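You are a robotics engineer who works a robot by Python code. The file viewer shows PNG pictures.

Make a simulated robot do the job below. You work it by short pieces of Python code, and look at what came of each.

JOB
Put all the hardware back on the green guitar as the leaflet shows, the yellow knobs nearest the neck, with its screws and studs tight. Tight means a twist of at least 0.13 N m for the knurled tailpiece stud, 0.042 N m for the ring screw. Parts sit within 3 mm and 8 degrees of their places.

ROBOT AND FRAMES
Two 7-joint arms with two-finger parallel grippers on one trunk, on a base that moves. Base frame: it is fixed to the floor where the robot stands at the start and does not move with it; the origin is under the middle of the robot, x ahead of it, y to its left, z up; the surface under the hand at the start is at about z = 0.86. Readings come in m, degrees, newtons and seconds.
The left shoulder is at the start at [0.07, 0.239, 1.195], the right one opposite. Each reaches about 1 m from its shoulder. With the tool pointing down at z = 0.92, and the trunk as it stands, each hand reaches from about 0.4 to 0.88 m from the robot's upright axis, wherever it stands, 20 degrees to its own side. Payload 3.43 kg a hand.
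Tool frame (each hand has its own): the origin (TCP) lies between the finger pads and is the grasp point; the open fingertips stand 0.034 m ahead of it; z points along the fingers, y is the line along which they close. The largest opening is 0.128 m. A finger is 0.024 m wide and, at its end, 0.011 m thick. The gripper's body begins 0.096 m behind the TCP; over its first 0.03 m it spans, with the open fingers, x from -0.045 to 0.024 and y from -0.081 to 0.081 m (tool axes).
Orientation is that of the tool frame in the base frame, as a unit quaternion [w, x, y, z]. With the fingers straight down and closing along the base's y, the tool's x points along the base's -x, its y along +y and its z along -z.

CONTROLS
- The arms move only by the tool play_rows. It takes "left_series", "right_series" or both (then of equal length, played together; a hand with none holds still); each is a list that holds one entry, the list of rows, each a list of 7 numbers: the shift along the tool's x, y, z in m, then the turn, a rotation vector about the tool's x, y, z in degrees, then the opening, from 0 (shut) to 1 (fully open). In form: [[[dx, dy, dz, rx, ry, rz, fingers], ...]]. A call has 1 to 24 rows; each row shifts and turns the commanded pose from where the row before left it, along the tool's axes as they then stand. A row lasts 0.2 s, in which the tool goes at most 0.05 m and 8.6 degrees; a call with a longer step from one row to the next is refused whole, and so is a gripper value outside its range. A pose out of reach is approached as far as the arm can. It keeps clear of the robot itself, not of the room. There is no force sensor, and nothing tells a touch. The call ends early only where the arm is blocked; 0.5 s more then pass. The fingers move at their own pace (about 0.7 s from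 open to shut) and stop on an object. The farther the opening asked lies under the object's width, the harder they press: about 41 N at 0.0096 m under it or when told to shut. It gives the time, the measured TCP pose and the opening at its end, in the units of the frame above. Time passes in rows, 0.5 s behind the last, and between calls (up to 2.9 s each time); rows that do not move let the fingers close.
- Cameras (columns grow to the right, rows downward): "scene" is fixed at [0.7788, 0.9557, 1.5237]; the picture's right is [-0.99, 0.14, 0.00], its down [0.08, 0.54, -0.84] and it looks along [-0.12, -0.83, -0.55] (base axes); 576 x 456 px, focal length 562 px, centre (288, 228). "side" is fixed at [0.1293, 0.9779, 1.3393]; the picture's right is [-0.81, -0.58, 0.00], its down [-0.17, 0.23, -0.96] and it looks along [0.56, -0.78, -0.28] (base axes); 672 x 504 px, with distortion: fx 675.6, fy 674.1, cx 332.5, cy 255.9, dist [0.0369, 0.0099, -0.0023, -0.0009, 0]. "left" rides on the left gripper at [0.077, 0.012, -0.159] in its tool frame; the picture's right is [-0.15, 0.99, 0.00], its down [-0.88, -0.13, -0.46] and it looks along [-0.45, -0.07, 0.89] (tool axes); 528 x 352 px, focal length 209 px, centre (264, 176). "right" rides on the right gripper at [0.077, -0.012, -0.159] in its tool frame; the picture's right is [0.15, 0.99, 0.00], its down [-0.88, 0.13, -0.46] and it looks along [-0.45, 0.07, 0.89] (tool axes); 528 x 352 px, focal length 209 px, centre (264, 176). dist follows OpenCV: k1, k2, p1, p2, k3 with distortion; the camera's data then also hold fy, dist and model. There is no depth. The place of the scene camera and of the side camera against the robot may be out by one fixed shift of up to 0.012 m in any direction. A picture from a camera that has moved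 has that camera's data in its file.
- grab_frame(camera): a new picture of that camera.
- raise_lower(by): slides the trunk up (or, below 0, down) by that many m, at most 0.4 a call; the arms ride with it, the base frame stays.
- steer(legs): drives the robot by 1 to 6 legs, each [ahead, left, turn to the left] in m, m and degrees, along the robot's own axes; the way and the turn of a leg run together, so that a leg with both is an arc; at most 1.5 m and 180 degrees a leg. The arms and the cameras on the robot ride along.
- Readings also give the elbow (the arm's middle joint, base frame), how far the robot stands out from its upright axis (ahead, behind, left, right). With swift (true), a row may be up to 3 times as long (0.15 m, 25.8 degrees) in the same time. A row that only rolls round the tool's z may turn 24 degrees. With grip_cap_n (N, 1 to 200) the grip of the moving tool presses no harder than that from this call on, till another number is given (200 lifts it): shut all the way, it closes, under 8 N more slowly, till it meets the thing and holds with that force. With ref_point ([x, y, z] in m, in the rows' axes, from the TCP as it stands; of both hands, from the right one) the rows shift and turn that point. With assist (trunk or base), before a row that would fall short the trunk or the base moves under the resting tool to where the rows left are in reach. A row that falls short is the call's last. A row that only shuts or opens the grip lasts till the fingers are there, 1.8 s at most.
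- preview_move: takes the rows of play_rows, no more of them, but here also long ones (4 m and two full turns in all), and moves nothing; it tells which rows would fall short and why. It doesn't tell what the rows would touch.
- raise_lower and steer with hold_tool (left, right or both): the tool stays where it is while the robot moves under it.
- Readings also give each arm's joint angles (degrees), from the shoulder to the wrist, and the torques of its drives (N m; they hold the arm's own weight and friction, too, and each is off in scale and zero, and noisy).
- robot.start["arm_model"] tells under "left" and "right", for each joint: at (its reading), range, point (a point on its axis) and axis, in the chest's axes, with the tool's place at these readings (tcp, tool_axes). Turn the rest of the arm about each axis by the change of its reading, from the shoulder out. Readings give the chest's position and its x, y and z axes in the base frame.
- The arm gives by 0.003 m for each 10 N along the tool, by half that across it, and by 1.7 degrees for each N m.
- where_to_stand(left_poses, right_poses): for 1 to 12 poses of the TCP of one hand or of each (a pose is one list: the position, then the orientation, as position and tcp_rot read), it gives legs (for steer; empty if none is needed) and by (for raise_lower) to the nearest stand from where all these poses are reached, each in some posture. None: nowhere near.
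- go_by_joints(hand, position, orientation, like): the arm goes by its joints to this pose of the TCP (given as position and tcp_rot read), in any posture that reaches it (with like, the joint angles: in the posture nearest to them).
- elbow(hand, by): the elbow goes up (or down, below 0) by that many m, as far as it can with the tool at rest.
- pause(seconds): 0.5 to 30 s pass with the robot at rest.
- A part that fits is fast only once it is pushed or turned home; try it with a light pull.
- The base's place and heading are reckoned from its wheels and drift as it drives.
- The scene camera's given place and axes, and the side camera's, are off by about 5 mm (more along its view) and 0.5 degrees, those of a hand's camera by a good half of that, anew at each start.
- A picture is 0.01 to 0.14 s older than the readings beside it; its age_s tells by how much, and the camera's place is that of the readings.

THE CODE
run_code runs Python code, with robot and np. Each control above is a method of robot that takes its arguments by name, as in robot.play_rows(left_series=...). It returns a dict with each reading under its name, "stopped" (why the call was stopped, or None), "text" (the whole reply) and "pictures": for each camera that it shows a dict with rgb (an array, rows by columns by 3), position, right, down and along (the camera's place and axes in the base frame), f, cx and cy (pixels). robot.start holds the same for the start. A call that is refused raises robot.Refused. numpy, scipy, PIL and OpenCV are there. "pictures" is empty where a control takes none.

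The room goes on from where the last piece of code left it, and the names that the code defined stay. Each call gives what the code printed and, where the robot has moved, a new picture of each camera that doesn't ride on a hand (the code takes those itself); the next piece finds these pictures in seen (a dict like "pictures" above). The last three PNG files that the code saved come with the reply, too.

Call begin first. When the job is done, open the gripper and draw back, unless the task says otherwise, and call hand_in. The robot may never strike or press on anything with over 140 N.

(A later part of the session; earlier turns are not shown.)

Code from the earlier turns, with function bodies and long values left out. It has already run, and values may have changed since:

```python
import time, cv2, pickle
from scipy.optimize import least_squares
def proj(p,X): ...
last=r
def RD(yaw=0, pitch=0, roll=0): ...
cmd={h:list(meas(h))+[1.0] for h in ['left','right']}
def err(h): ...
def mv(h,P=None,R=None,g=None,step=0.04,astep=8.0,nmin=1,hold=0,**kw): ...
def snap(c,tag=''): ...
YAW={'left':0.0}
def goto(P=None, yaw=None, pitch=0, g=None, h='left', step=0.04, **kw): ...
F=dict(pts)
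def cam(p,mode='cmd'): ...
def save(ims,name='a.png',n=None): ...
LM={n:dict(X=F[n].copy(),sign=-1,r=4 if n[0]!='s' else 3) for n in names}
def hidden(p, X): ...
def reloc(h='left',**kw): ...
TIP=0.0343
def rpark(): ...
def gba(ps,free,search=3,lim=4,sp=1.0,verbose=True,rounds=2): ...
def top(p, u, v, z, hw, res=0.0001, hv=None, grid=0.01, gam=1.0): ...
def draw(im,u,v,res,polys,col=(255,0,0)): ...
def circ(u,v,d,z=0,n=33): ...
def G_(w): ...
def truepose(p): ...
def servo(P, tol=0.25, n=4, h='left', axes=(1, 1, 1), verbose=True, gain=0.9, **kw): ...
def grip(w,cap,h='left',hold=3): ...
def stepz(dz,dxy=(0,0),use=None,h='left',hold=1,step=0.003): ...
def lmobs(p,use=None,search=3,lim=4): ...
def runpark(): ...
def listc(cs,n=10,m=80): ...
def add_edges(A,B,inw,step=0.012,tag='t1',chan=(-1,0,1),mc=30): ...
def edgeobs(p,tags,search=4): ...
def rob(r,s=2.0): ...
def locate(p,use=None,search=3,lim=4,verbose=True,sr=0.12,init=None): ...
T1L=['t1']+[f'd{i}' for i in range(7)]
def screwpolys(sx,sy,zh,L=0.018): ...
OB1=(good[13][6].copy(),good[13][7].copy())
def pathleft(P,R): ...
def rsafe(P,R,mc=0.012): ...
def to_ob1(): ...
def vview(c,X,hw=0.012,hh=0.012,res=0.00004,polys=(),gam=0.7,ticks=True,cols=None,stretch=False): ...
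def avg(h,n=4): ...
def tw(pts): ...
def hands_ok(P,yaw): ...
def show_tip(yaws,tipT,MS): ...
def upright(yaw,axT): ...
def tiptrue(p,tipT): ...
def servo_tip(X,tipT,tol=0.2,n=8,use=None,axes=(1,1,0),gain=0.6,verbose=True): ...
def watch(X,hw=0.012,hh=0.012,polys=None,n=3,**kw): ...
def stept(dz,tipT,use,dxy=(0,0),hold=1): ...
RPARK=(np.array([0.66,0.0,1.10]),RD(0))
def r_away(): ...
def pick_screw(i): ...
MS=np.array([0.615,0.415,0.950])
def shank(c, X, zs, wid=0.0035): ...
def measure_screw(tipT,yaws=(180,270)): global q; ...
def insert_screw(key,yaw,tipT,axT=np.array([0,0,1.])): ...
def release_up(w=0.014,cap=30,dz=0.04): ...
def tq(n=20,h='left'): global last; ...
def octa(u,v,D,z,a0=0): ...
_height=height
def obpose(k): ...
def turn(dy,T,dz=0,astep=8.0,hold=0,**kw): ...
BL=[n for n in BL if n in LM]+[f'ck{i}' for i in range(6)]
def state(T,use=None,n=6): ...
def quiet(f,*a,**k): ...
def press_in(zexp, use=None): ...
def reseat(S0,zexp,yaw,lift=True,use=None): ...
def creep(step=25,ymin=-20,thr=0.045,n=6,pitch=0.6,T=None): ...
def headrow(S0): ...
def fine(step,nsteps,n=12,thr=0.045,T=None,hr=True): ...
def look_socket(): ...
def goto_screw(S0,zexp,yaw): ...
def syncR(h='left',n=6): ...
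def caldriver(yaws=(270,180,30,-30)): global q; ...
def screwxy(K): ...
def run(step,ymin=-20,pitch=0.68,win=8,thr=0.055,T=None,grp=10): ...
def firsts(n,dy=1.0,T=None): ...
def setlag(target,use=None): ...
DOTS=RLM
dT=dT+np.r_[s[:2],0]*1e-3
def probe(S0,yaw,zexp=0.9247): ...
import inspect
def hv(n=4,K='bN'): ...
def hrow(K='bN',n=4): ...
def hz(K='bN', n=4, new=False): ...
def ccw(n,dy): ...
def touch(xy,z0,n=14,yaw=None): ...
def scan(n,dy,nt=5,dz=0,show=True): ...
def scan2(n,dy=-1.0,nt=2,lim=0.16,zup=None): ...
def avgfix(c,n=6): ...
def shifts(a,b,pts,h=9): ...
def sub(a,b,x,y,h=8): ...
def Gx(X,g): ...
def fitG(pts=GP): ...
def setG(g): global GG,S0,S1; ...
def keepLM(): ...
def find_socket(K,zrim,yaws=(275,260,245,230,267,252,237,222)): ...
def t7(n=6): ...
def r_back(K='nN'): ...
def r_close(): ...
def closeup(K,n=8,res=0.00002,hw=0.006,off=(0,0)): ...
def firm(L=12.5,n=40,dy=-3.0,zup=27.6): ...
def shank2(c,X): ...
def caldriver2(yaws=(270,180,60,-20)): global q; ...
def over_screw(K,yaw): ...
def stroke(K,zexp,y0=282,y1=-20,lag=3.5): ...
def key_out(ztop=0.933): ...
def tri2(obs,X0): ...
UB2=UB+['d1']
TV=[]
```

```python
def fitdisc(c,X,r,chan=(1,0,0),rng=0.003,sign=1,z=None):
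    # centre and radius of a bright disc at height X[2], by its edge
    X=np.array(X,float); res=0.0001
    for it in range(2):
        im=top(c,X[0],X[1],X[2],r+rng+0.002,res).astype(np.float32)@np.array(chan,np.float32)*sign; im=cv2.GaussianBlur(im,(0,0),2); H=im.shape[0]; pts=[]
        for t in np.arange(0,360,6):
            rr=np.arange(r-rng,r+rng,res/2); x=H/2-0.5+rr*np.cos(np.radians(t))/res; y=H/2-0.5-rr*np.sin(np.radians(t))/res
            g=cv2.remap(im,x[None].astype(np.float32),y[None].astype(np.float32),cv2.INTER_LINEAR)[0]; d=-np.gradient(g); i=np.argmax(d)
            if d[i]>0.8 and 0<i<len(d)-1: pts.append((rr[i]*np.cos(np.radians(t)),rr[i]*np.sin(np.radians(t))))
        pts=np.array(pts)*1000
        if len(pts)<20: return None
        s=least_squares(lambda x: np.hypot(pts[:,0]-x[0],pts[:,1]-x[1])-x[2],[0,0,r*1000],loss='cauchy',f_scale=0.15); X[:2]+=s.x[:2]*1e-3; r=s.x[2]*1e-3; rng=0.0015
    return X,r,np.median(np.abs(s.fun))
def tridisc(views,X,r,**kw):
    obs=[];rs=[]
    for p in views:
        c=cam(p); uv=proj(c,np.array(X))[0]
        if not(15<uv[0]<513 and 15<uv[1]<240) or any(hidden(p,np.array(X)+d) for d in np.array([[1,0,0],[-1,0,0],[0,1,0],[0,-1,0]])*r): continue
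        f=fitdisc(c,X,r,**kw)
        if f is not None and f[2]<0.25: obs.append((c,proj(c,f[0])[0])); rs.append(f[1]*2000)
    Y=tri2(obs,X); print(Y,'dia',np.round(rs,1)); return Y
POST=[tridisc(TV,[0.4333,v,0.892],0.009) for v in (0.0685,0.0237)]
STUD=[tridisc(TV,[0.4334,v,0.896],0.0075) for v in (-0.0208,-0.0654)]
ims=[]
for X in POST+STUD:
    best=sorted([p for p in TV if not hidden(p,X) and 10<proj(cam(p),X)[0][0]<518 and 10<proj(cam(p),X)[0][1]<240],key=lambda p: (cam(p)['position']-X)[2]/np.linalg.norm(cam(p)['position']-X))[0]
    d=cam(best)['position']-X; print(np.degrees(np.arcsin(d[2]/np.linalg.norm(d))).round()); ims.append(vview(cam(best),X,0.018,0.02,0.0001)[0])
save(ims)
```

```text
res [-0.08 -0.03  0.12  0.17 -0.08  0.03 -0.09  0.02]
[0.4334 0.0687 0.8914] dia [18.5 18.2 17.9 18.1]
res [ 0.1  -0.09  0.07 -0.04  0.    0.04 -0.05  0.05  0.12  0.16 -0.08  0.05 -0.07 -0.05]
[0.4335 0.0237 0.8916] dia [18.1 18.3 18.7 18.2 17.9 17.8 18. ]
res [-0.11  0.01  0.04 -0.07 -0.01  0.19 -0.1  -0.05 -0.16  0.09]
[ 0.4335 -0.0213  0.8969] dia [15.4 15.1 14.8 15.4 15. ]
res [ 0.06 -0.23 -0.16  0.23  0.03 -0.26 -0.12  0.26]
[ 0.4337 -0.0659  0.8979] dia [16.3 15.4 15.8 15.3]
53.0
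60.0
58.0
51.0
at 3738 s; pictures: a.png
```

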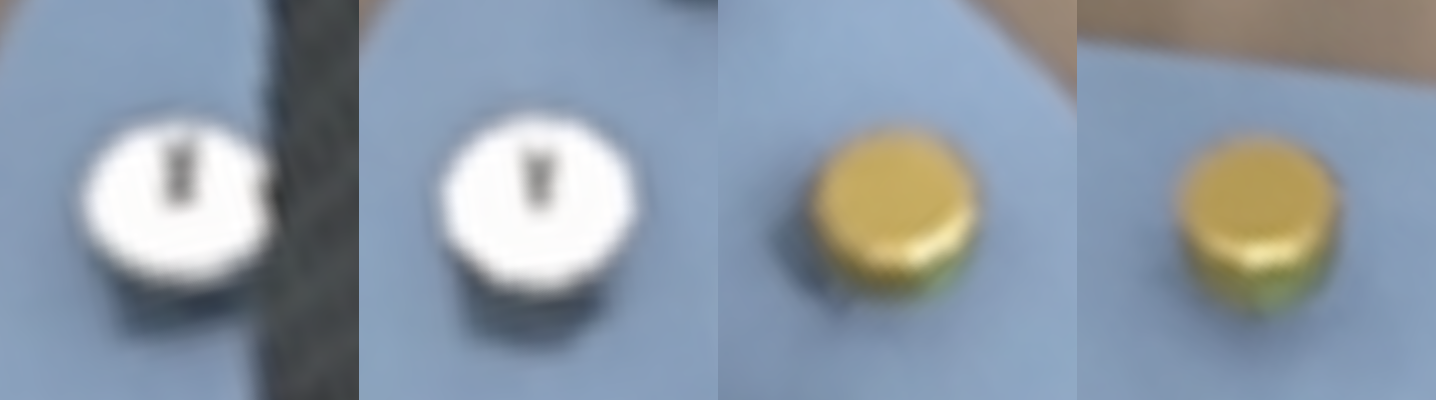

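```python
def approach(tgt,yaw,w,use,zsafe=0.985,ey=0.2):
    tgt=np.array(tgt,float); c=cmd['left'][0]
    if c[2]<zsafe-0.002: goto([c[0],c[1],zsafe],step=0.02)
    goto([tgt[0],tgt[1],max(zsafe,tgt[2]+0.03)],yaw,g=G_(w))
    goto(tgt+[0,0,0.025],step=0.02); p=reloc(use=use)
    goto(tgt+[0,0,0.012],step=0.006); p=servo(tgt+[0,0,0.012],n=3,tol=0.5,use=use,gain=0.7,verbose=False); return p
def settle(tgt,p,use,ey=0.2,ex=0.5):
    mv('left',cmd['left'][0]+[0,0,tgt[2]-truepose(p)[0][2]],step=0.003,hold=1)
    for k in range(12):
        p0=snap('left'); locate(p0,use=use,verbose=False); e=(tgt-truepose(p0)[0])*1000; et=cmd['left'][1].T@e
        if abs(et[1])<ey and abs(et[0])<ex and abs(et[2])<0.55: break
        mv('left',cmd['left'][0]+0.5e-3*e,hold=1)
    print('e',e.round(2),k); return p0
def pick_post(i):
    X=POST[i]; tgt=np.array([X[0]-0.004,X[1]-0.0003,0.8915+0.0012+TIP])
    p=approach(tgt,180,0.016,T1L); p0=settle(tgt,p,T1L)
    grip(0,30); pg=snap('left'); locate(pg,use=T1L); Pg,Rg=truepose(pg); dTp=Rg.T@(X-Pg); print('disc top in tool',dTp*1000)
    for dz in (2,3,5): p=stepz(dz,use=T1L)
    mv('left',cmd['left'][0]+[0,0,0.02],step=0.004); mv('left',cmd['left'][0]+[0,0,0.04],step=0.02); p1=avg('left',4); locate(p1,use=T1L)
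    return dTp,p0,pg,p1
pT,p0,pg,p1=pick_post(0)
def toolview(p,X,hw=0.02,hh=0.02,res=0.0001,polys=()):
    P,R=truepose(p); return vview(cam(p),P+R@np.array(X),hw,hh,res,polys=[[P+R@np.array(x) for x in pl] for pl in polys])[0]
save([toolview(p,pT,polys=[circ(pT[0],pT[1],0.018,pT[2])]) for p in (p0,pg,p1)]+[top(p1,POST[0][0],POST[0][1],0.8826,0.02)])
```

```text
dev [ 0.61 -0.15 -0.42  0.16 -0.14  0.1 ] n 0 78 res  0.08 []
e [-0.03  0.15 -0.01] 2
width 0.0025
dev [-0.07 -1.28  0.08  0.13 -0.12  0.11] n 0 77 res  0.08 []
disc top in tool [ 3.7322 -0.7798 35.6292]
cmd [0.4297 0.0691 0.9289] true [0.4298 0.0682 0.9278] dev [ 0.06 -0.93 -1.11  0.16 -0.11  0.11] w 0.0025
cmd [0.4297 0.0691 0.9319] true [0.4296 0.0682 0.9313] dev [-0.13 -0.94 -0.66  0.13 -0.1   0.09] w 0.0025
cmd [0.4297 0.0691 0.9369] true [0.4295 0.0684 0.9364] dev [-0.21 -0.72 -0.54  0.16 -0.12  0.09] w 0.0025
dev [-0.6  -0.39 -0.92  0.15 -0.03  0.08] n 1 81 res 0.08 0.14 []
at 3755 s; pictures: scene, side, a.png
```

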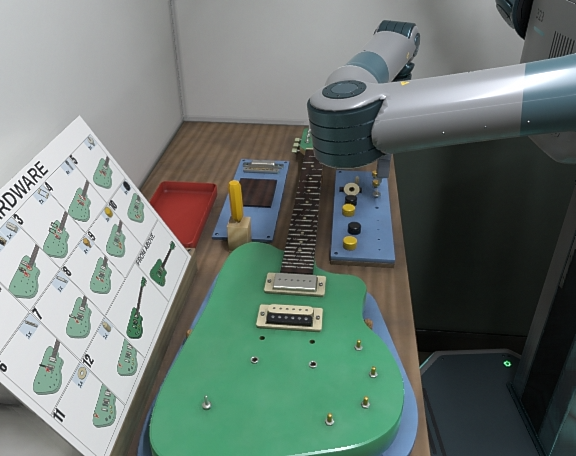

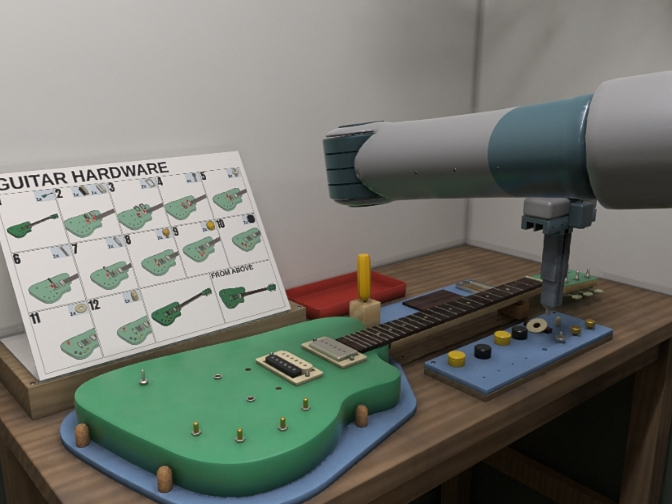

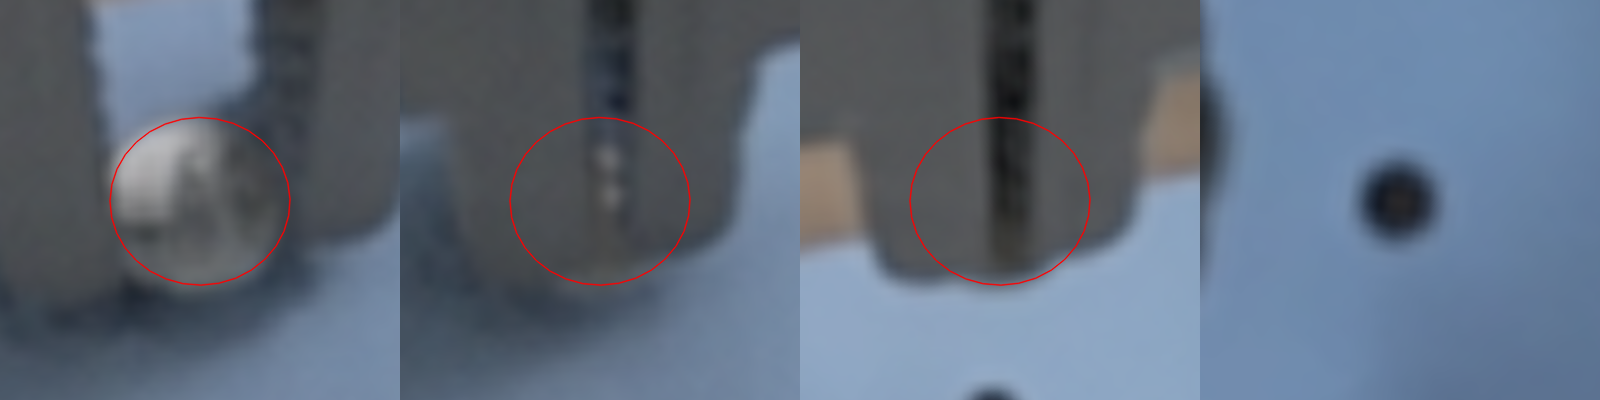

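```python
print(MS,OB1[0])
goto([0.50,0.33,1.02]); goto([0.56,0.43,1.02]); runpark(); rsafe(*RPARK)
tipT=pT+[0,0.0005,0.020]
goto(MS-RD(180)@tipT,180); to_ob1(); mv('left',hold=1)
pl=avg('left',3); locate(pl,use=BL); q=avg('right',5); locate(q,use=DOTS,search=4,lim=6,sr=0.2,init=[-0.5,0.5,-3.5,0,0,-0.3])
Pl,Rl=truepose(pl); X=Pl+Rl@pT
save([vview(cam(q),X+[0,0,-0.008],0.018,0.024,0.00006,polys=pp)[0] for pp in ([],[circ(X[0],X[1],0.018,X[2]),circ(X[0],X[1],0.006,X[2]-0.02),circ(X[0],X[1],0.006,X[2]-0.01)])])
```

```text
[0.615 0.415 0.95 ] [0.6087 0.233  0.992 ]
dev [ 0.88 -1.46 -2.27  0.07 -0.03 -0.05] n 11 0 res 0.24  ['pF', 'sF']
dev [-0.09  1.04 -2.86  0.42  0.15 -0.34] n 8 0 res 0.29  ['d6', 'ck2']
at 3770 s; pictures: scene, side, a.png
```

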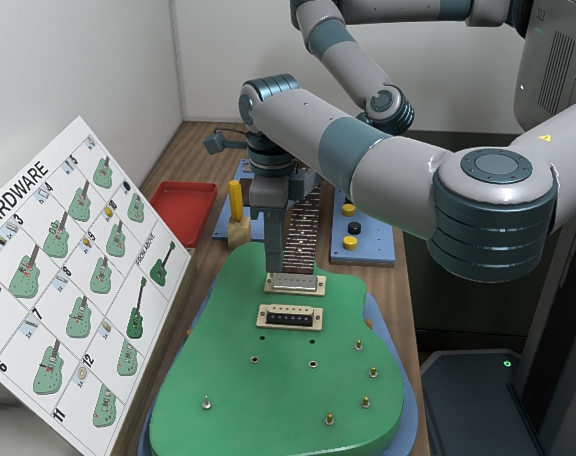

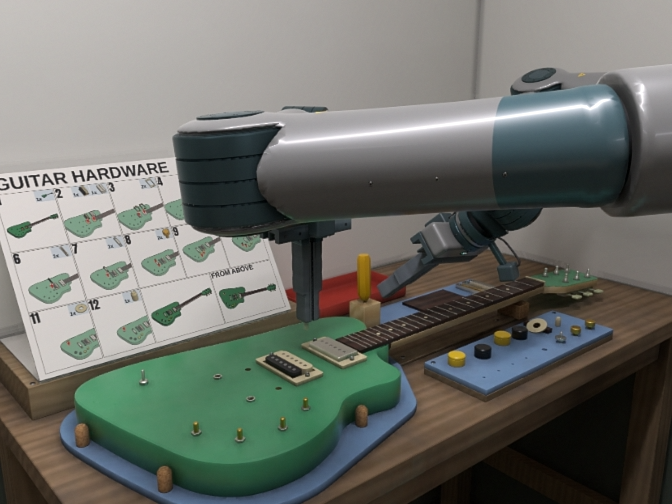

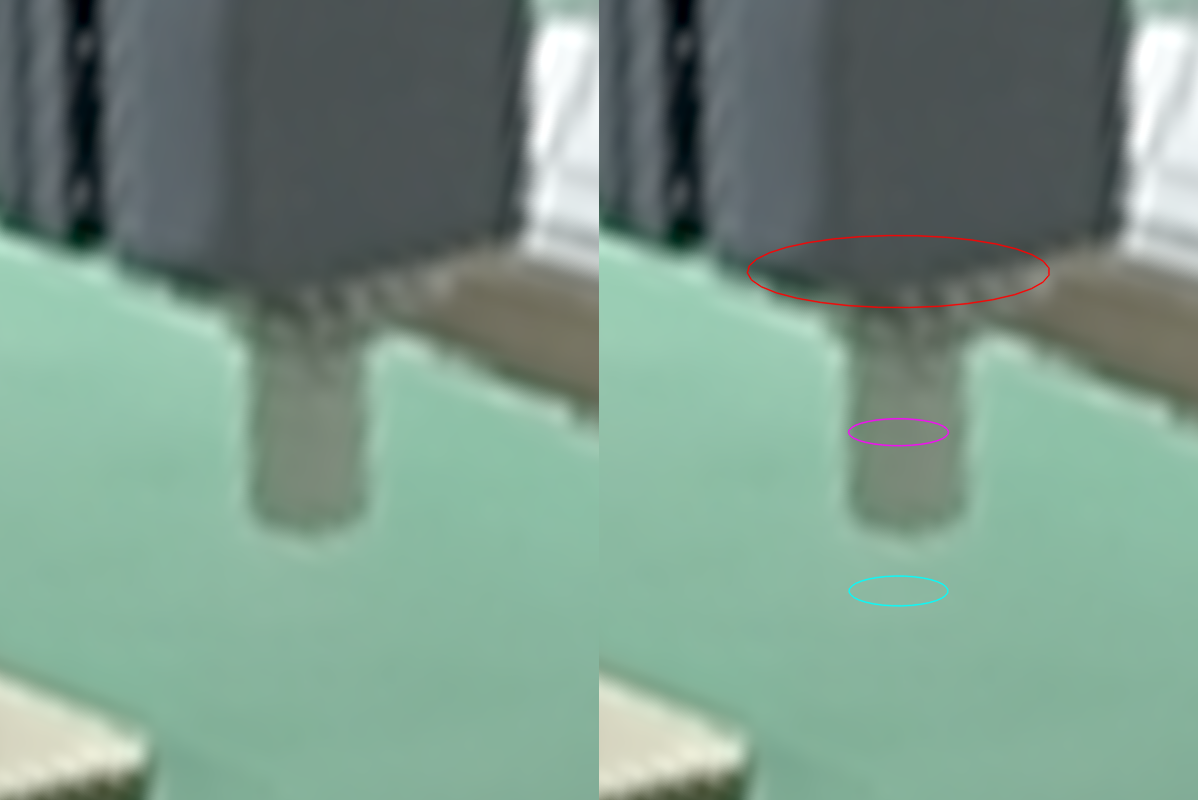

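```python
def shankw(c,X,zs,hw=0.007):
    out=[]
    for z in zs:
        im,v=vview(c,X+[0,0,z],hw,0.001,0.00005,gam=1.0); g=im.astype(float)[...,1].mean(0); d=np.gradient(cv2.GaussianBlur(g[None],(0,0),3)[0]); x=(np.arange(len(g))+.5-len(g)/2)*0.05
        L=np.clip(-d,0,None)*(x<-1); R=np.clip(d,0,None)*(x>1); L=np.clip(L-0.5*L.max(),0,None); R=np.clip(R-0.5*R.max(),0,None)
        a,b=(L*x).sum()/L.sum(),(R*x).sum()/R.sum(); out.append(((a+b)/2,b-a))
    return np.array(out),v['right']
def measure_part(tipT,zs,yaws=(180,270,90),X0=None,hw=0.007):
    X0=MS if X0 is None else X0; A=[];B=[];Bt=[];ims=[]
    for yaw in yaws:
        P=X0-RD(yaw)@tipT; d=hands_ok(P,yaw)
        if d<0.012: print('skip',yaw,d); continue
        goto(P,yaw); mv('left',hold=2); pl=avg('left',3); quiet(locate,pl,use=BL); q2=avg('right',3); q2['dev']=q['dev']
        Pl,Rl=truepose(pl); X=Pl+Rl@tipT; o,rt=shankw(cam(q2),X,zs,hw); k=np.polyfit(np.array(zs)*1000,o[:,0],1); print(yaw,o.round(2).tolist())
        A.append(np.r_[(Rl.T@rt)[:2],1]); B.append(o[:,0].mean()); Bt.append(-k[0]); ims.append(vview(cam(q2),X+[0,0,0.006],0.011,0.014,0.00007,polys=[[X+[0,0,0.016],X]])[0])
    s=np.linalg.lstsq(np.array(A),np.array(B),rcond=None)[0]; t=np.linalg.lstsq(np.array(A),np.array(Bt),rcond=None)[0]; print('corr',s.round(2),'slope',t.round(3)); save(ims); return s,t
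tipT=pT+[0,0.0005,0.0155]
s,t=measure_part(tipT,[0.002,0.004,0.006,0.008],X0=MS+[0,0,0.002])
```

```text
180 [[-0.01, 7.03], [0.04, 7.29], [0.04, 7.01], [0.0, 7.26]]
270 [[-0.36, 6.8], [-0.34, 7.25], [-0.34, 7.03], [-0.37, 7.27]]
90 [[0.3, 7.08], [0.36, 7.4], [0.27, 7.16], [0.27, 7.23]]
corr [ 0.23 -0.23 -0.02] slope [-0.004 -0.007  0.005]
at 3781 s; pictures: scene, side, a.png
```

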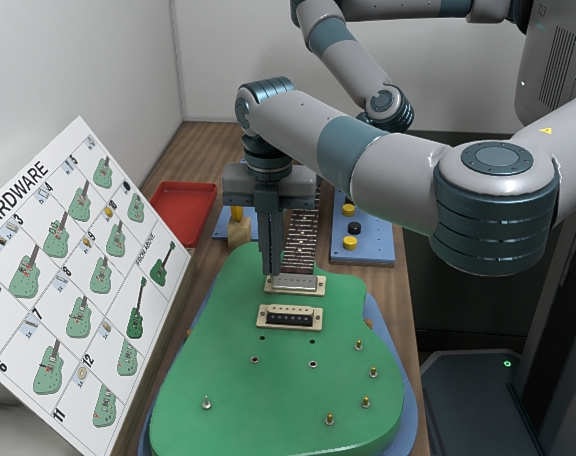

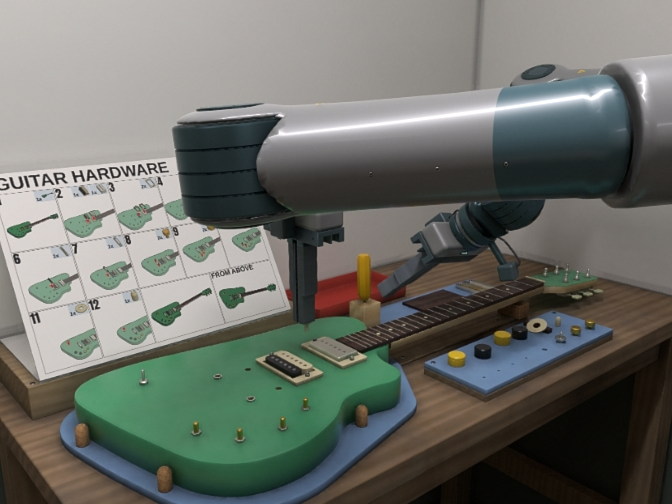

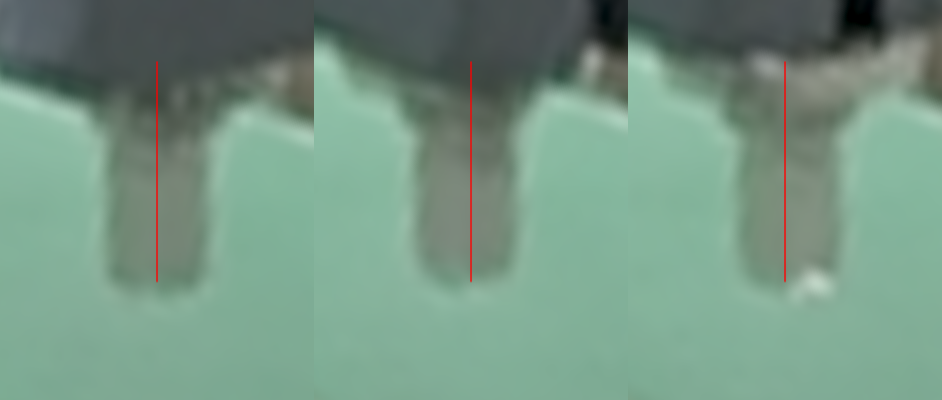

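```python
tipT=tipT+np.r_[s[:2]*1e-3,0]; print(tipT)
def insert(H,yaw,tipT,use,zmouth,zin,axT=np.array([0,0,1.]),dz=-1.2,zsafe=1.0,offs=((0,0),(0,0),(0.4,0),(-0.4,0),(0,0.4),(0,-0.4)),lagmax=1.5):
    # lower the held part's tip into the hole at H; True once the tip is below zin
    H=np.array([H[0],H[1],zmouth]); Ru=upright(yaw,axT); c=cmd['left'][0]
    if c[2]<zsafe-0.002: goto([c[0],c[1],zsafe],step=0.02)
    P=H+[0,0,0.03]-RD(yaw)@tipT; P[2]=max(P[2],zsafe); assert hands_ok(P,yaw)>0.012; goto(P,yaw)
    mv('left',H+[0,0,0.012]-Ru@tipT,Ru,step=0.01); p=reloc(use=use)
    mv('left',H+[0,0,0.005]-Ru@tipT,step=0.004); mv('left',H+[0,0,0.0025]-Ru@tipT,step=0.002)
    for off in offs:
        pl=servo_tip(H+np.r_[off,0]*1e-3,tipT,use=use,tol=0.2,n=8)
        while True:
            p=stept(dz,tipT,use)
            if p['tip'][2]<zin: return True,p
            if p['lag'][2]>lagmax: break
        if p['tip'][2]<zmouth-0.0025: return False,p
        mv('left',cmd['left'][0]+[0,0,H[2]+0.0025-(cmd['left'][0]+Ru@tipT)[2]],step=0.003)
    return False,p
ok,p=insert(F['pF'],270,tipT,[n for n in BL if n!='pF'],0.9183,0.9125); print(ok)
save([watch(F['pF']+[0,0,0.005],0.02,0.015,res=0.0001)])
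```

```text
[ 0.004  -0.0005  0.0511]
dev [ 2.3  -0.72 -2.27 -0.06  0.09 -0.08] n 5 0 res 0.17  []
[-0.19 -0.18 -0.  ] 
tip [0.6179 0.516  0.9203] lag [-0.64  0.09  0.68] w 0.0025
tip [0.6179 0.5162 0.919 ] lag [-0.64  0.25  0.62] w 0.0025
tip [0.6183 0.5154 0.9182] lag [-0.23 -0.51  0.97] w 0.0025
tip [0.6183 0.5151 0.917 ] lag [-0.19 -0.79  0.99] w 0.0025
tip [0.6184 0.5152 0.9159] lag [-0.09 -0.73  1.08] w 0.0025
tip [0.6185 0.5152 0.9144] lag [-0.04 -0.7   0.78] w 0.0025
tip [0.6186 0.5153 0.9141] lag [ 0.06 -0.6   1.65] w 0.0025
False
at 3793 s; pictures: scene, side, a.png
```

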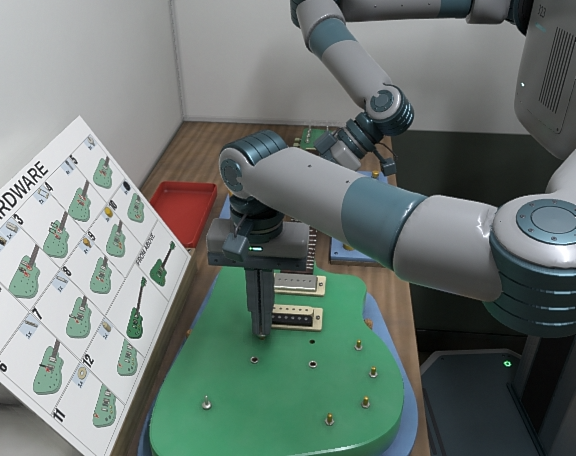

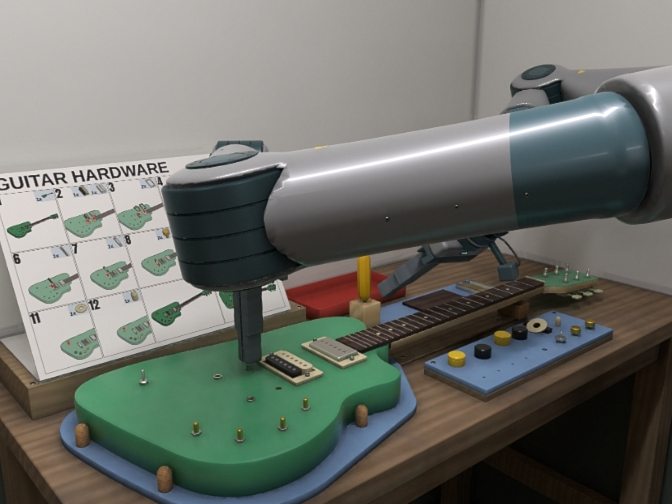

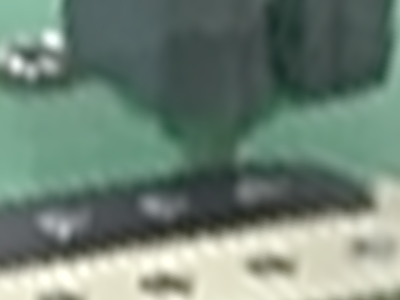

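```python
UP=[n for n in BL if n!='pF']
for k in range(14):
    p=stept(-1.0,tipT,UP,dxy=(0,-0.2 if k<2 else 0))
    if p['lag'][2]>4.0: break
```

```text
tip [0.618  0.5153 0.9126] lag [-0.56 -0.4   1.21] w 0.0025
tip [0.6179 0.5154 0.912 ] lag [-0.66 -0.13  1.63] w 0.0025
tip [0.6179 0.5154 0.9105] lag [-0.61 -0.13  1.15] w 0.0025
tip [0.618  0.5154 0.9099] lag [-0.53 -0.16  1.51] w 0.0025
tip [0.618  0.5153 0.9084] lag [-0.5  -0.21  1.  ] w 0.0025
tip [0.6182 0.5153 0.908 ] lag [-0.37 -0.2   1.56] w 0.0025
tip [0.6182 0.5153 0.9073] lag [-0.34 -0.27  1.94] w 0.0025
tip [0.6182 0.5153 0.9073] lag [-0.34 -0.27  2.93] w 0.0025
tip [0.6182 0.5153 0.9073] lag [-0.34 -0.27  3.89] w 0.0025
tip [0.6182 0.5152 0.9073] lag [-0.33 -0.28  4.87] w 0.0025
at 3798 s; pictures: scene, side
```

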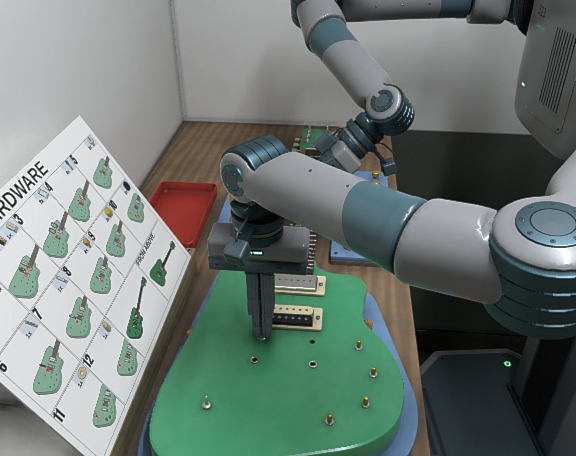

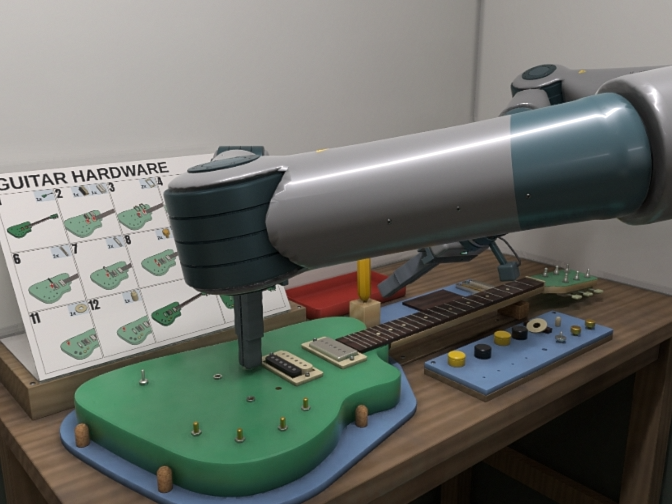

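```python
for k in range(2): p=stept(-1.3,tipT,UP)
p=stept(p['lag'][2]-0.8,tipT,UP)
for k in range(3): p=stept(1.0,tipT,UP)
```

```text
tip [0.6182 0.5152 0.9072] lag [-0.32 -0.29  6.14] w 0.0025
tip [0.6182 0.5152 0.9071] lag [-0.33 -0.3   7.33] w 0.0025
tip [0.6184 0.5152 0.9073] lag [-0.14 -0.29  0.93] w 0.0025
tip [0.6183 0.5151 0.9082] lag [-0.21 -0.4   0.9 ] w 0.0025
tip [0.6183 0.5152 0.9096] lag [-0.19 -0.29  1.24] w 0.0025
tip [0.6184 0.5152 0.9106] lag [-0.13 -0.35  1.23] w 0.0025
at 3802 s; pictures: scene, side
```

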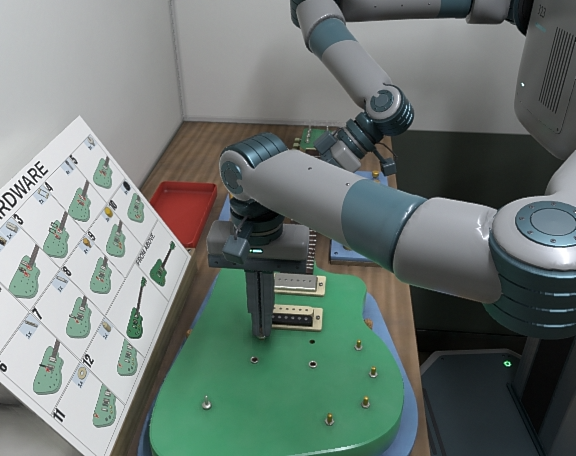

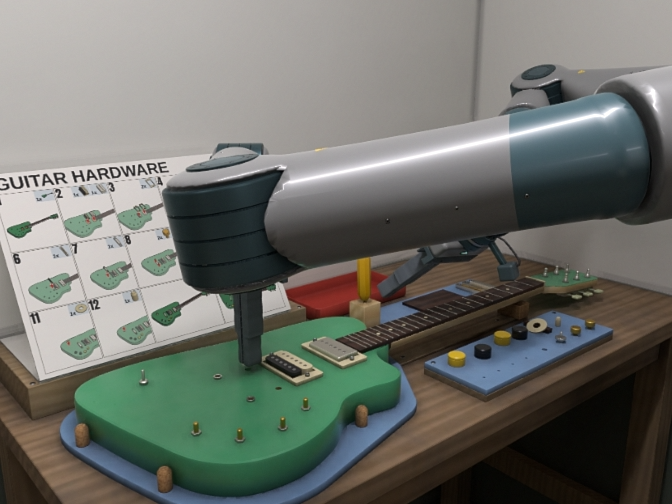

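```python
for k in range(6):
    p=stept(-1.0,tipT,UP)
    if p['lag'][2]>2.2: break
stept(0.8,tipT,UP); release_up(0.014,30,0.05)
p=avg('left',4); locate(p,use=UP)
im1=top(p,F['pF'][0],F['pF'][1],0.9228,0.02); draw(im1,F['pF'][0],F['pF'][1],0.0001,[circ(*F['pF'][:2],0.018)])
im2=watch(F['pF']+[0,0,0.005],0.02,0.02,res=0.0001); save([im1,im2])
BLp=[n for n in BL if n!='pF']
goto([0.55,0.46,1.02],180); r_away(); rpark(); goto([0.50,0.33,1.0])
pT,p0,pg,p1=pick_post(1)
save([toolview(p,pT,polys=[circ(pT[0],pT[1],0.018,pT[2])]) for p in (p0,pg,p1)],name='b.png')
```

```text
tip [0.6185 0.5153 0.9096] lag [-0.07 -0.26  1.28] w 0.0025
tip [0.6185 0.5152 0.9092] lag [-0.02 -0.31  1.92] w 0.0025
tip [0.6186 0.5152 0.9078] lag [ 0.08 -0.28  1.52] w 0.0025
tip [0.6186 0.5152 0.9071] lag [ 0.1  -0.28  1.76] w 0.0025
tip [0.6186 0.5152 0.9071] lag [ 0.11 -0.28  2.76] w 0.0025
tip [0.6184 0.5152 0.9072] lag [-0.11 -0.35  2.05] w 0.0025
width 0.0138
dev [-0.29 -0.11  0.37 -0.11  0.05 -0.15] n 4 0 res 0.12  []
dev [-2.69 -0.23  1.06  0.04 -0.11  0.04] n 0 79 res  0.09 []
e [ 0.03 -0.09  0.24] 0
width 0.0026
dev [ 0.21  0.16  0.44 -0.01  0.04 -0.01] n 0 77 res  0.08 []
disc top in tool [ 3.8136 -0.145  35.4793]
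cmd [0.4295 0.0234 0.9286] true [0.4297 0.0234 0.9279] dev [ 0.24  0.09 -0.73 -0.01  0.04 -0.02] w 0.0026
cmd [0.4295 0.0234 0.9316] true [0.4297 0.0234 0.9315] dev [ 0.18  0.06 -0.16  0.02  0.02 -0.02] w 0.0026
cmd [0.4295 0.0234 0.9366] true [0.4295 0.0236 0.9369] dev [ 0.    0.27  0.26  0.04  0.03 -0.02] w 0.0026
dev [-0.22  0.13  0.45  0.03 -0.05 -0.02] n 1 81 res 0.06 0.12 []
at 3835 s; pictures: scene, side, a.png, b.png
```

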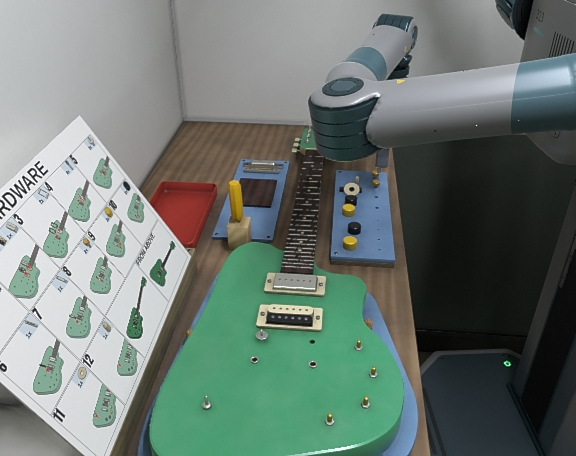

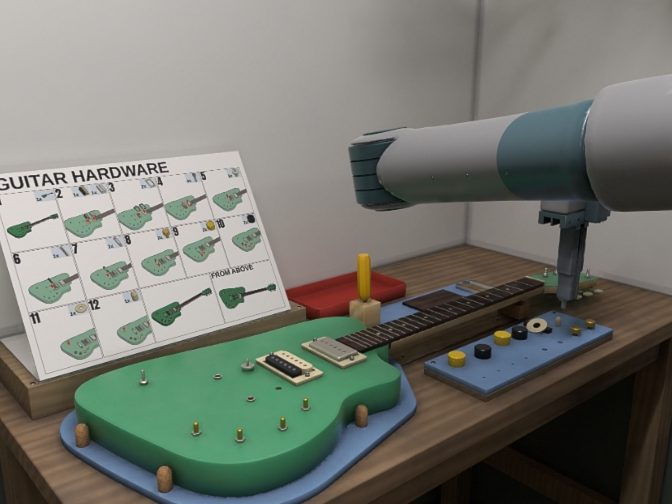

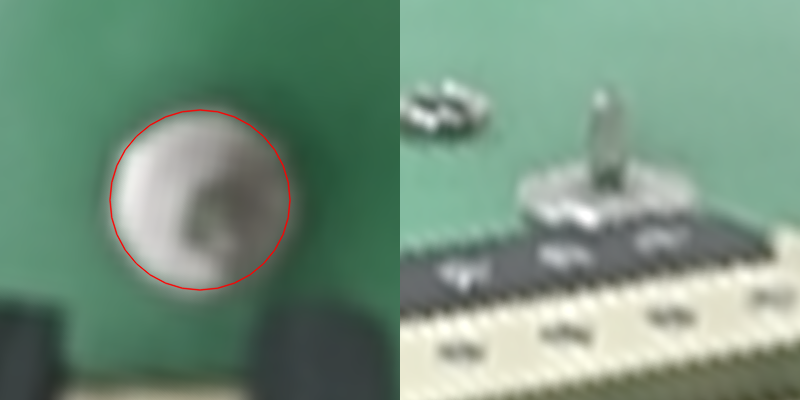

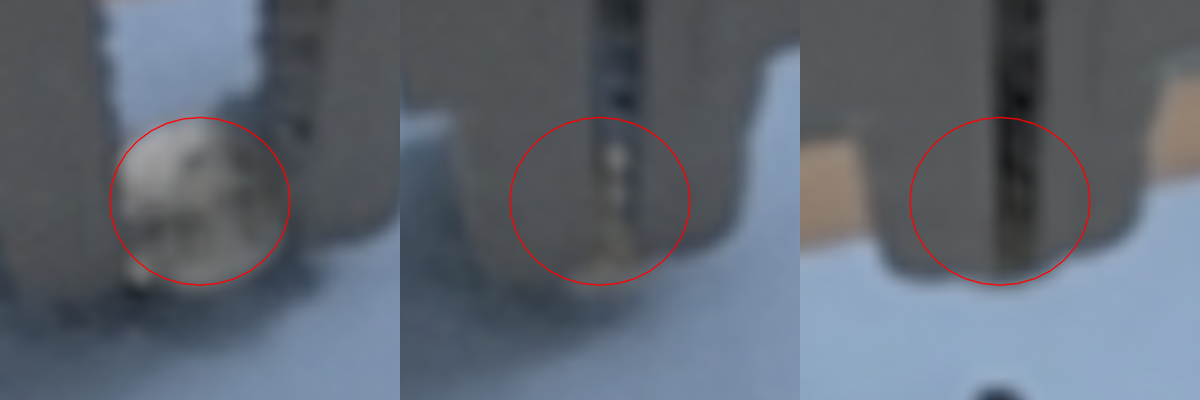

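```python
goto([0.50,0.33,1.02]); tipT=np.array([0.0040,-0.0005,0.0510]); UP=[n for n in BL if n not in('pF','pN')]
ok,p=insert(F['pN']+[-0.0001,-0.0004,0],270,tipT,UP,0.9183,0.9145,lagmax=1.8); print(ok)
if ok:
    for k in range(14):
        p=stept(-1.2,tipT,UP)
        if p['lag'][2]>5.5: break
```

```text
dev [ 2.32  0.38 -1.24 -0.08 -0.07 -0.1 ] n 5 0 res 0.1  []
[ 0.04 -0.13 -0.  ] 
tip [0.5447 0.5158 0.9196] lag [ 0.02 -0.03  0.02] w 0.0026
tip [0.5447 0.5155 0.9182] lag [ 0.05 -0.33 -0.2 ] w 0.0026
tip [0.5447 0.5153 0.9171] lag [ 0.09 -0.51 -0.14] w 0.0026
tip [0.5447 0.5153 0.9159] lag [ 0.03 -0.5  -0.1 ] w 0.0026
tip [0.5447 0.5154 0.9148] lag [ 0.03 -0.47 -0.04] w 0.0026
tip [0.5447 0.5153 0.9137] lag [ 0.03 -0.52  0.09] w 0.0026
True
tip [0.5447 0.5153 0.9125] lag [ 0.05 -0.54  0.07] w 0.0026
tip [0.5447 0.5158 0.9112] lag [ 0.06 -0.   -0.05] w 0.0026
tip [0.5447 0.5154 0.9099] lag [ 0.1  -0.42 -0.06] w 0.0026
tip [0.5447 0.5154 0.9089] lag [ 0.03 -0.41  0.07] w 0.0026
tip [0.5447 0.5153 0.9078] lag [ 0.04 -0.5   0.23] w 0.0026
tip [0.5447 0.5153 0.9078] lag [ 0.05 -0.5   1.41] w 0.0026
tip [0.5447 0.5153 0.9078] lag [ 0.06 -0.5   2.62] w 0.0026
tip [0.5447 0.5153 0.9078] lag [ 0.09 -0.48  3.83] w 0.0026
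tip [0.5447 0.5153 0.9079] lag [ 0.08 -0.49  5.07] w 0.0026
tip [0.5448 0.5153 0.9078] lag [ 0.13 -0.51  6.18] w 0.0026
at 3851 s; pictures: scene, side
```

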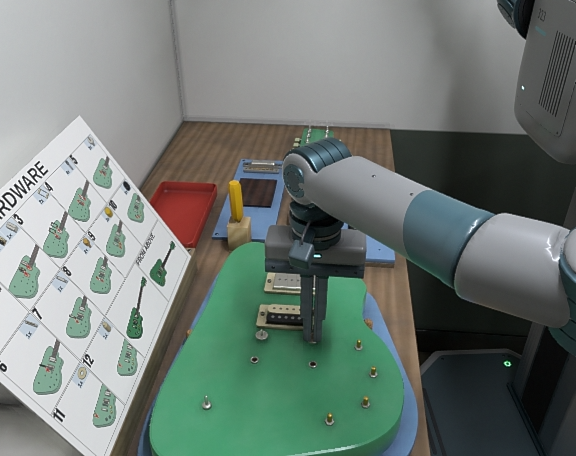

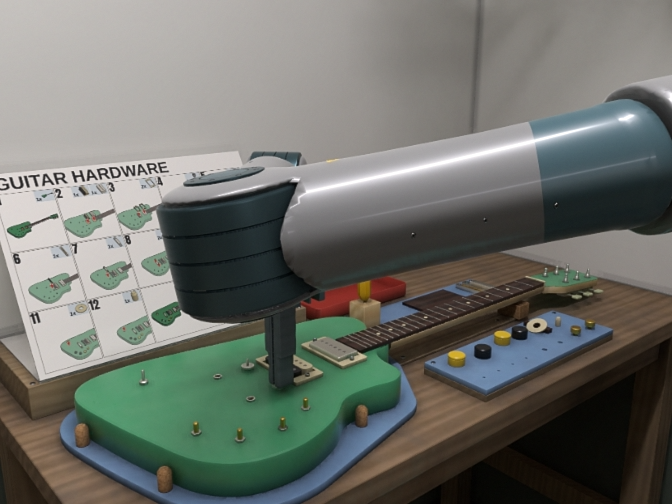

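```python
stept(5.3,tipT,UP); release_up(0.014,30,0.05); BL=UP
GV=[]
for (u,v,z,yaw) in [(0.55,0.50,0.995,270),(0.50,0.56,0.995,270),(0.60,0.58,0.995,250),(0.54,0.56,0.995,200),(0.50,0.60,0.995,160),(0.56,0.58,0.995,120),(0.52,0.63,0.995,90),(0.63,0.62,0.995,80),(0.57,0.58,0.995,20),(0.53,0.54,0.995,-10)]:
    try: goto([u,v,z],yaw,g=G_(0.10))
    except RuntimeError as e: print(str(e)[:200]); continue
    mv('left',hold=1); p=avg('left',4); locate(p,use=BL); GV.append(p)
    if p['ok']: cmd['left'][0]=cmd['left'][0]+p['dev'][:3]*1e-3
save([top(p,0.56,0.57,0.9228,0.135,0.0007,hv=0.125) for p in GV],n=4)
```

```text
tip [0.5447 0.5153 0.9078] lag [ 0.09 -0.52  0.93] w 0.0026
width 0.0135
dev [ 0.93 -0.1  -0.78 -0.19  0.14  0.29] n 7 0 res 0.2  []
dev [-1.03  0.33 -0.44 -0.16  0.12  0.29] n 4 0 res 0.11  []
dev [-0.11 -0.12  0.94 -0.05 -0.13  0.16] n 8 0 res 0.17  ['sF', 'zk0']
dev [ 0.6  -1.57 -0.79  0.12 -0.06  0.09] n 13 0 res 0.28  ['ck1', 'zk4', 'zk5', 'ck5']
dev [-0.52  0.97  0.04 -0.01 -0.04  0.35] n 5 0 res 0.23  ['sN']
dev [ 0.18  0.1   1.16 -0.18 -0.11  0.03] n 8 0 res 0.3  ['zk0', 'zk3', 'zk4', 'zk5']
dev [-0.45  0.74 -0.95 -0.18 -0.11  0.13] n 2 0 res 0.05  []
dev [-0.66 -1.53 -0.4  -0.05 -0.05  0.09] n 2 0 res 0.03  []
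dev [1.33 0.59 0.03 0.08 0.07 0.37] n 10 0 res 0.27  ['sN', 'zk5']
dev [-0.04  0.66  0.34 -0.1  -0.21  0.03] n 8 0 res 0.11  []
at 3876 s; pictures: scene, side, a.png
```

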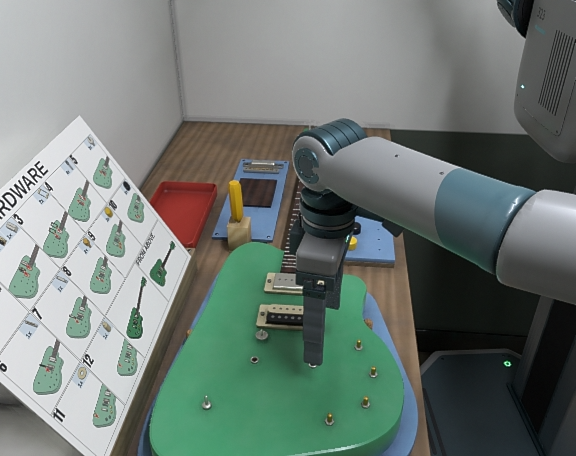

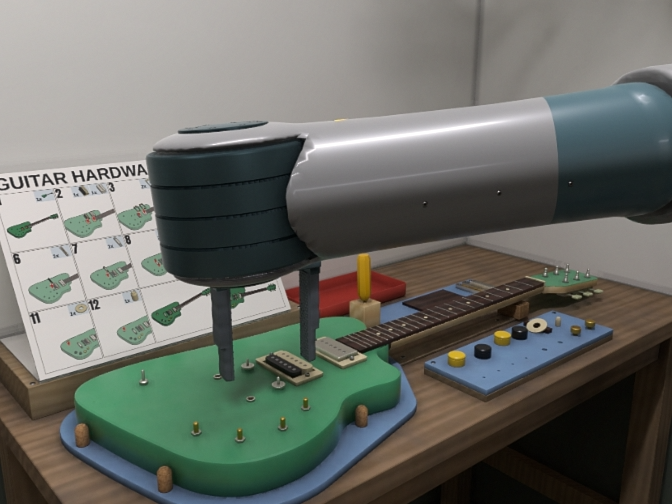

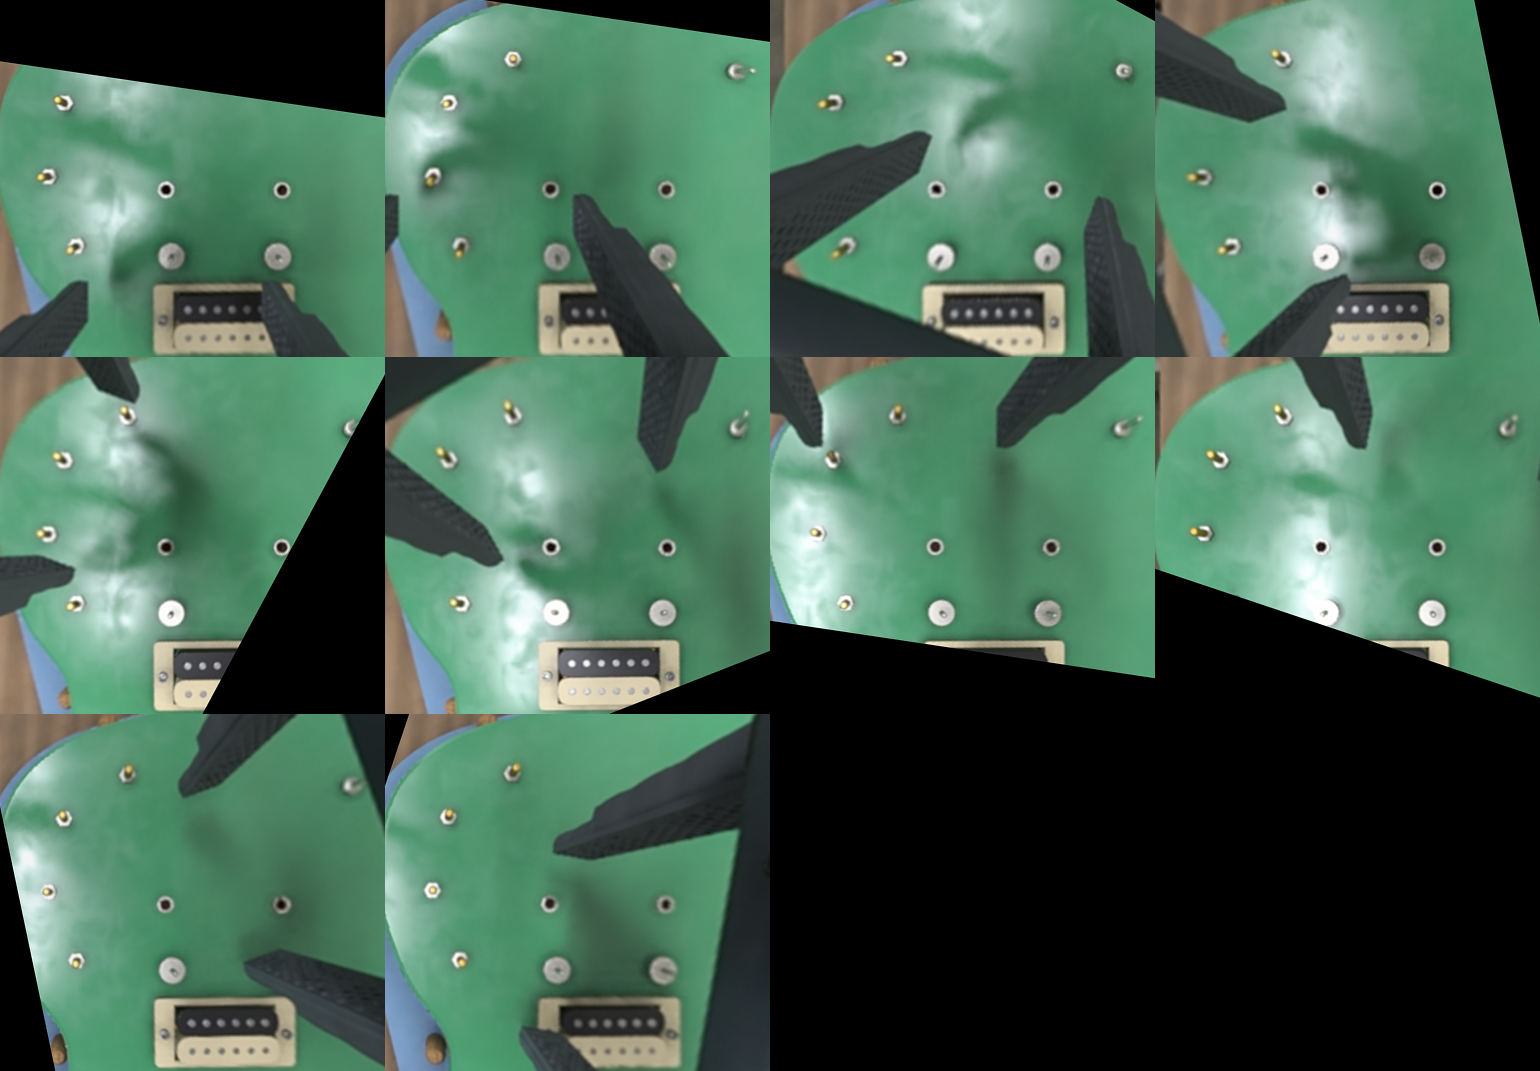

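```python
def pix2uv(x,y): return 0.56+(x-192.5)*0.0007,0.57-(y-178.5)*0.0007
POT0=[pix2uv(76,246),pix2uv(48,176),pix2uv(64,103),pix2uv(128,59)]; print(np.round(POT0,4),pix2uv(352,71))
for i,(u,v) in enumerate(POT0): LM['k%d'%i]=dict(X=np.array([u,v,0.933]),sign=1,d=0.006,m=2.2,chan=[0.6,0.2,-0.8],q=0.35)
for i in range(6): LM['zc%d'%i]=dict(X=LM['zk%d'%i]['X']+[0,-0.0195,0],sign=-1,d=0.005,m=1.8,chan=[1,0,0],q=0.25)
for p in GV: print(p['id'],[n for n,_ in lmobs(p,['k0','k1','k2','k3']+['zc%d'%i for i in range(6)],search=4,lim=6)])
zk_old=np.array([LM['zk%d'%i]['X'] for i in range(6)])
gba(GV,[n for n in LM if n[:2] in('zk','ck','zc') or n in('k0','k1','k2','k3')],search=4,lim=6,rounds=3)
```

```text
[[0.4784 0.5227]
 [0.4588 0.5718]
 [0.4701 0.6228]
 [0.5148 0.6536]] (0.6716500000000001, 0.64525)
2354 ['k0', 'k1', 'k2', 'zc0', 'zc1', 'zc2', 'zc3', 'zc4']
2355 ['k0', 'k1', 'k2', 'k3', 'zc0', 'zc1', 'zc2']
2356 ['k0', 'k2', 'k3', 'zc5']
2357 ['k0', 'k1', 'k3', 'zc1', 'zc2', 'zc3', 'zc4', 'zc5']
2358 ['k0', 'k1', 'k2', 'zc0']
2359 ['k0', 'k2', 'k3', 'zc2', 'zc3', 'zc4']
2360 ['k0', 'k1', 'k2', 'k3']
2361 ['k1', 'k2', 'k3']
2362 ['k0', 'k1', 'k2', 'k3', 'zc0', 'zc1', 'zc2', 'zc3', 'zc4', 'zc5']
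2363 ['k0', 'k1', 'k2', 'k3', 'zc2', 'zc3', 'zc4', 'zc5']
zk0 [0.5565 0.4815 0.9303] 6 0.09
zk1 [0.5665 0.4816 0.9303] 8 0.06
ck1 [0.5663 0.3918 0.9306] 2 0.01
zk2 [0.5765 0.4816 0.9303] 6 0.08
zk3 [0.5864 0.4818 0.9304] 6 0.09
ck3 [0.5861 0.392  0.9306] 2 0.0
zk4 [0.5964 0.4818 0.9303] 6 0.08
zk5 [0.6063 0.4819 0.9303] 5 0.09
ck5 [0.6059 0.3924 0.9308] 2 0.04
k0 [0.4781 0.5227 0.9324] 9 0.08
k1 [0.4584 0.5715 0.9327] 8 0.08
k2 [0.4695 0.6232 0.9325] 9 0.07
k3 [0.5145 0.6539 0.9325] 9 0.05
zc0 [0.5569 0.4624 0.9306] 4 0.06
zc1 [0.5669 0.4624 0.9305] 5 0.05
zc2 [0.5769 0.4625 0.9304] 6 0.07
zc3 [0.5868 0.4626 0.9304] 5 0.09
zc4 [0.5968 0.4626 0.9303] 5 0.09
zc5 [0.6067 0.4628 0.9305] 4 0.09
2354 left 16 [ 0.5  -0.32 -1.12  0.05  0.02  0.19]
2355 left 11 [-1.43  0.41  0.15  0.09  0.04  0.19]
2356 left 11 [-0.44 -0.34  0.34 -0.04 -0.08  0.04]
2357 left 18 [ 0.42 -1.03 -0.75 -0.03 -0.15 -0.14]
2358 left 8 [-0.36  1.38  0.15  0.01  0.07  0.12]
2359 left 15 [-0.12  0.23  0.54 -0.12 -0.23 -0.09]
2360 left 6 [-0.17  0.6  -0.4  -0.04  0.08  0.07]
2361 left 5 [-0.61 -1.65 -0.1   0.05  0.    0.14]
2362 left 20 [1.22 1.26 1.14 0.02 0.29 0.11]
2363 left 17 [ 0.19  0.46  0.3   0.05 -0.07  0.06]
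at 3876 s; pictures: none, as the robot has not moved
```

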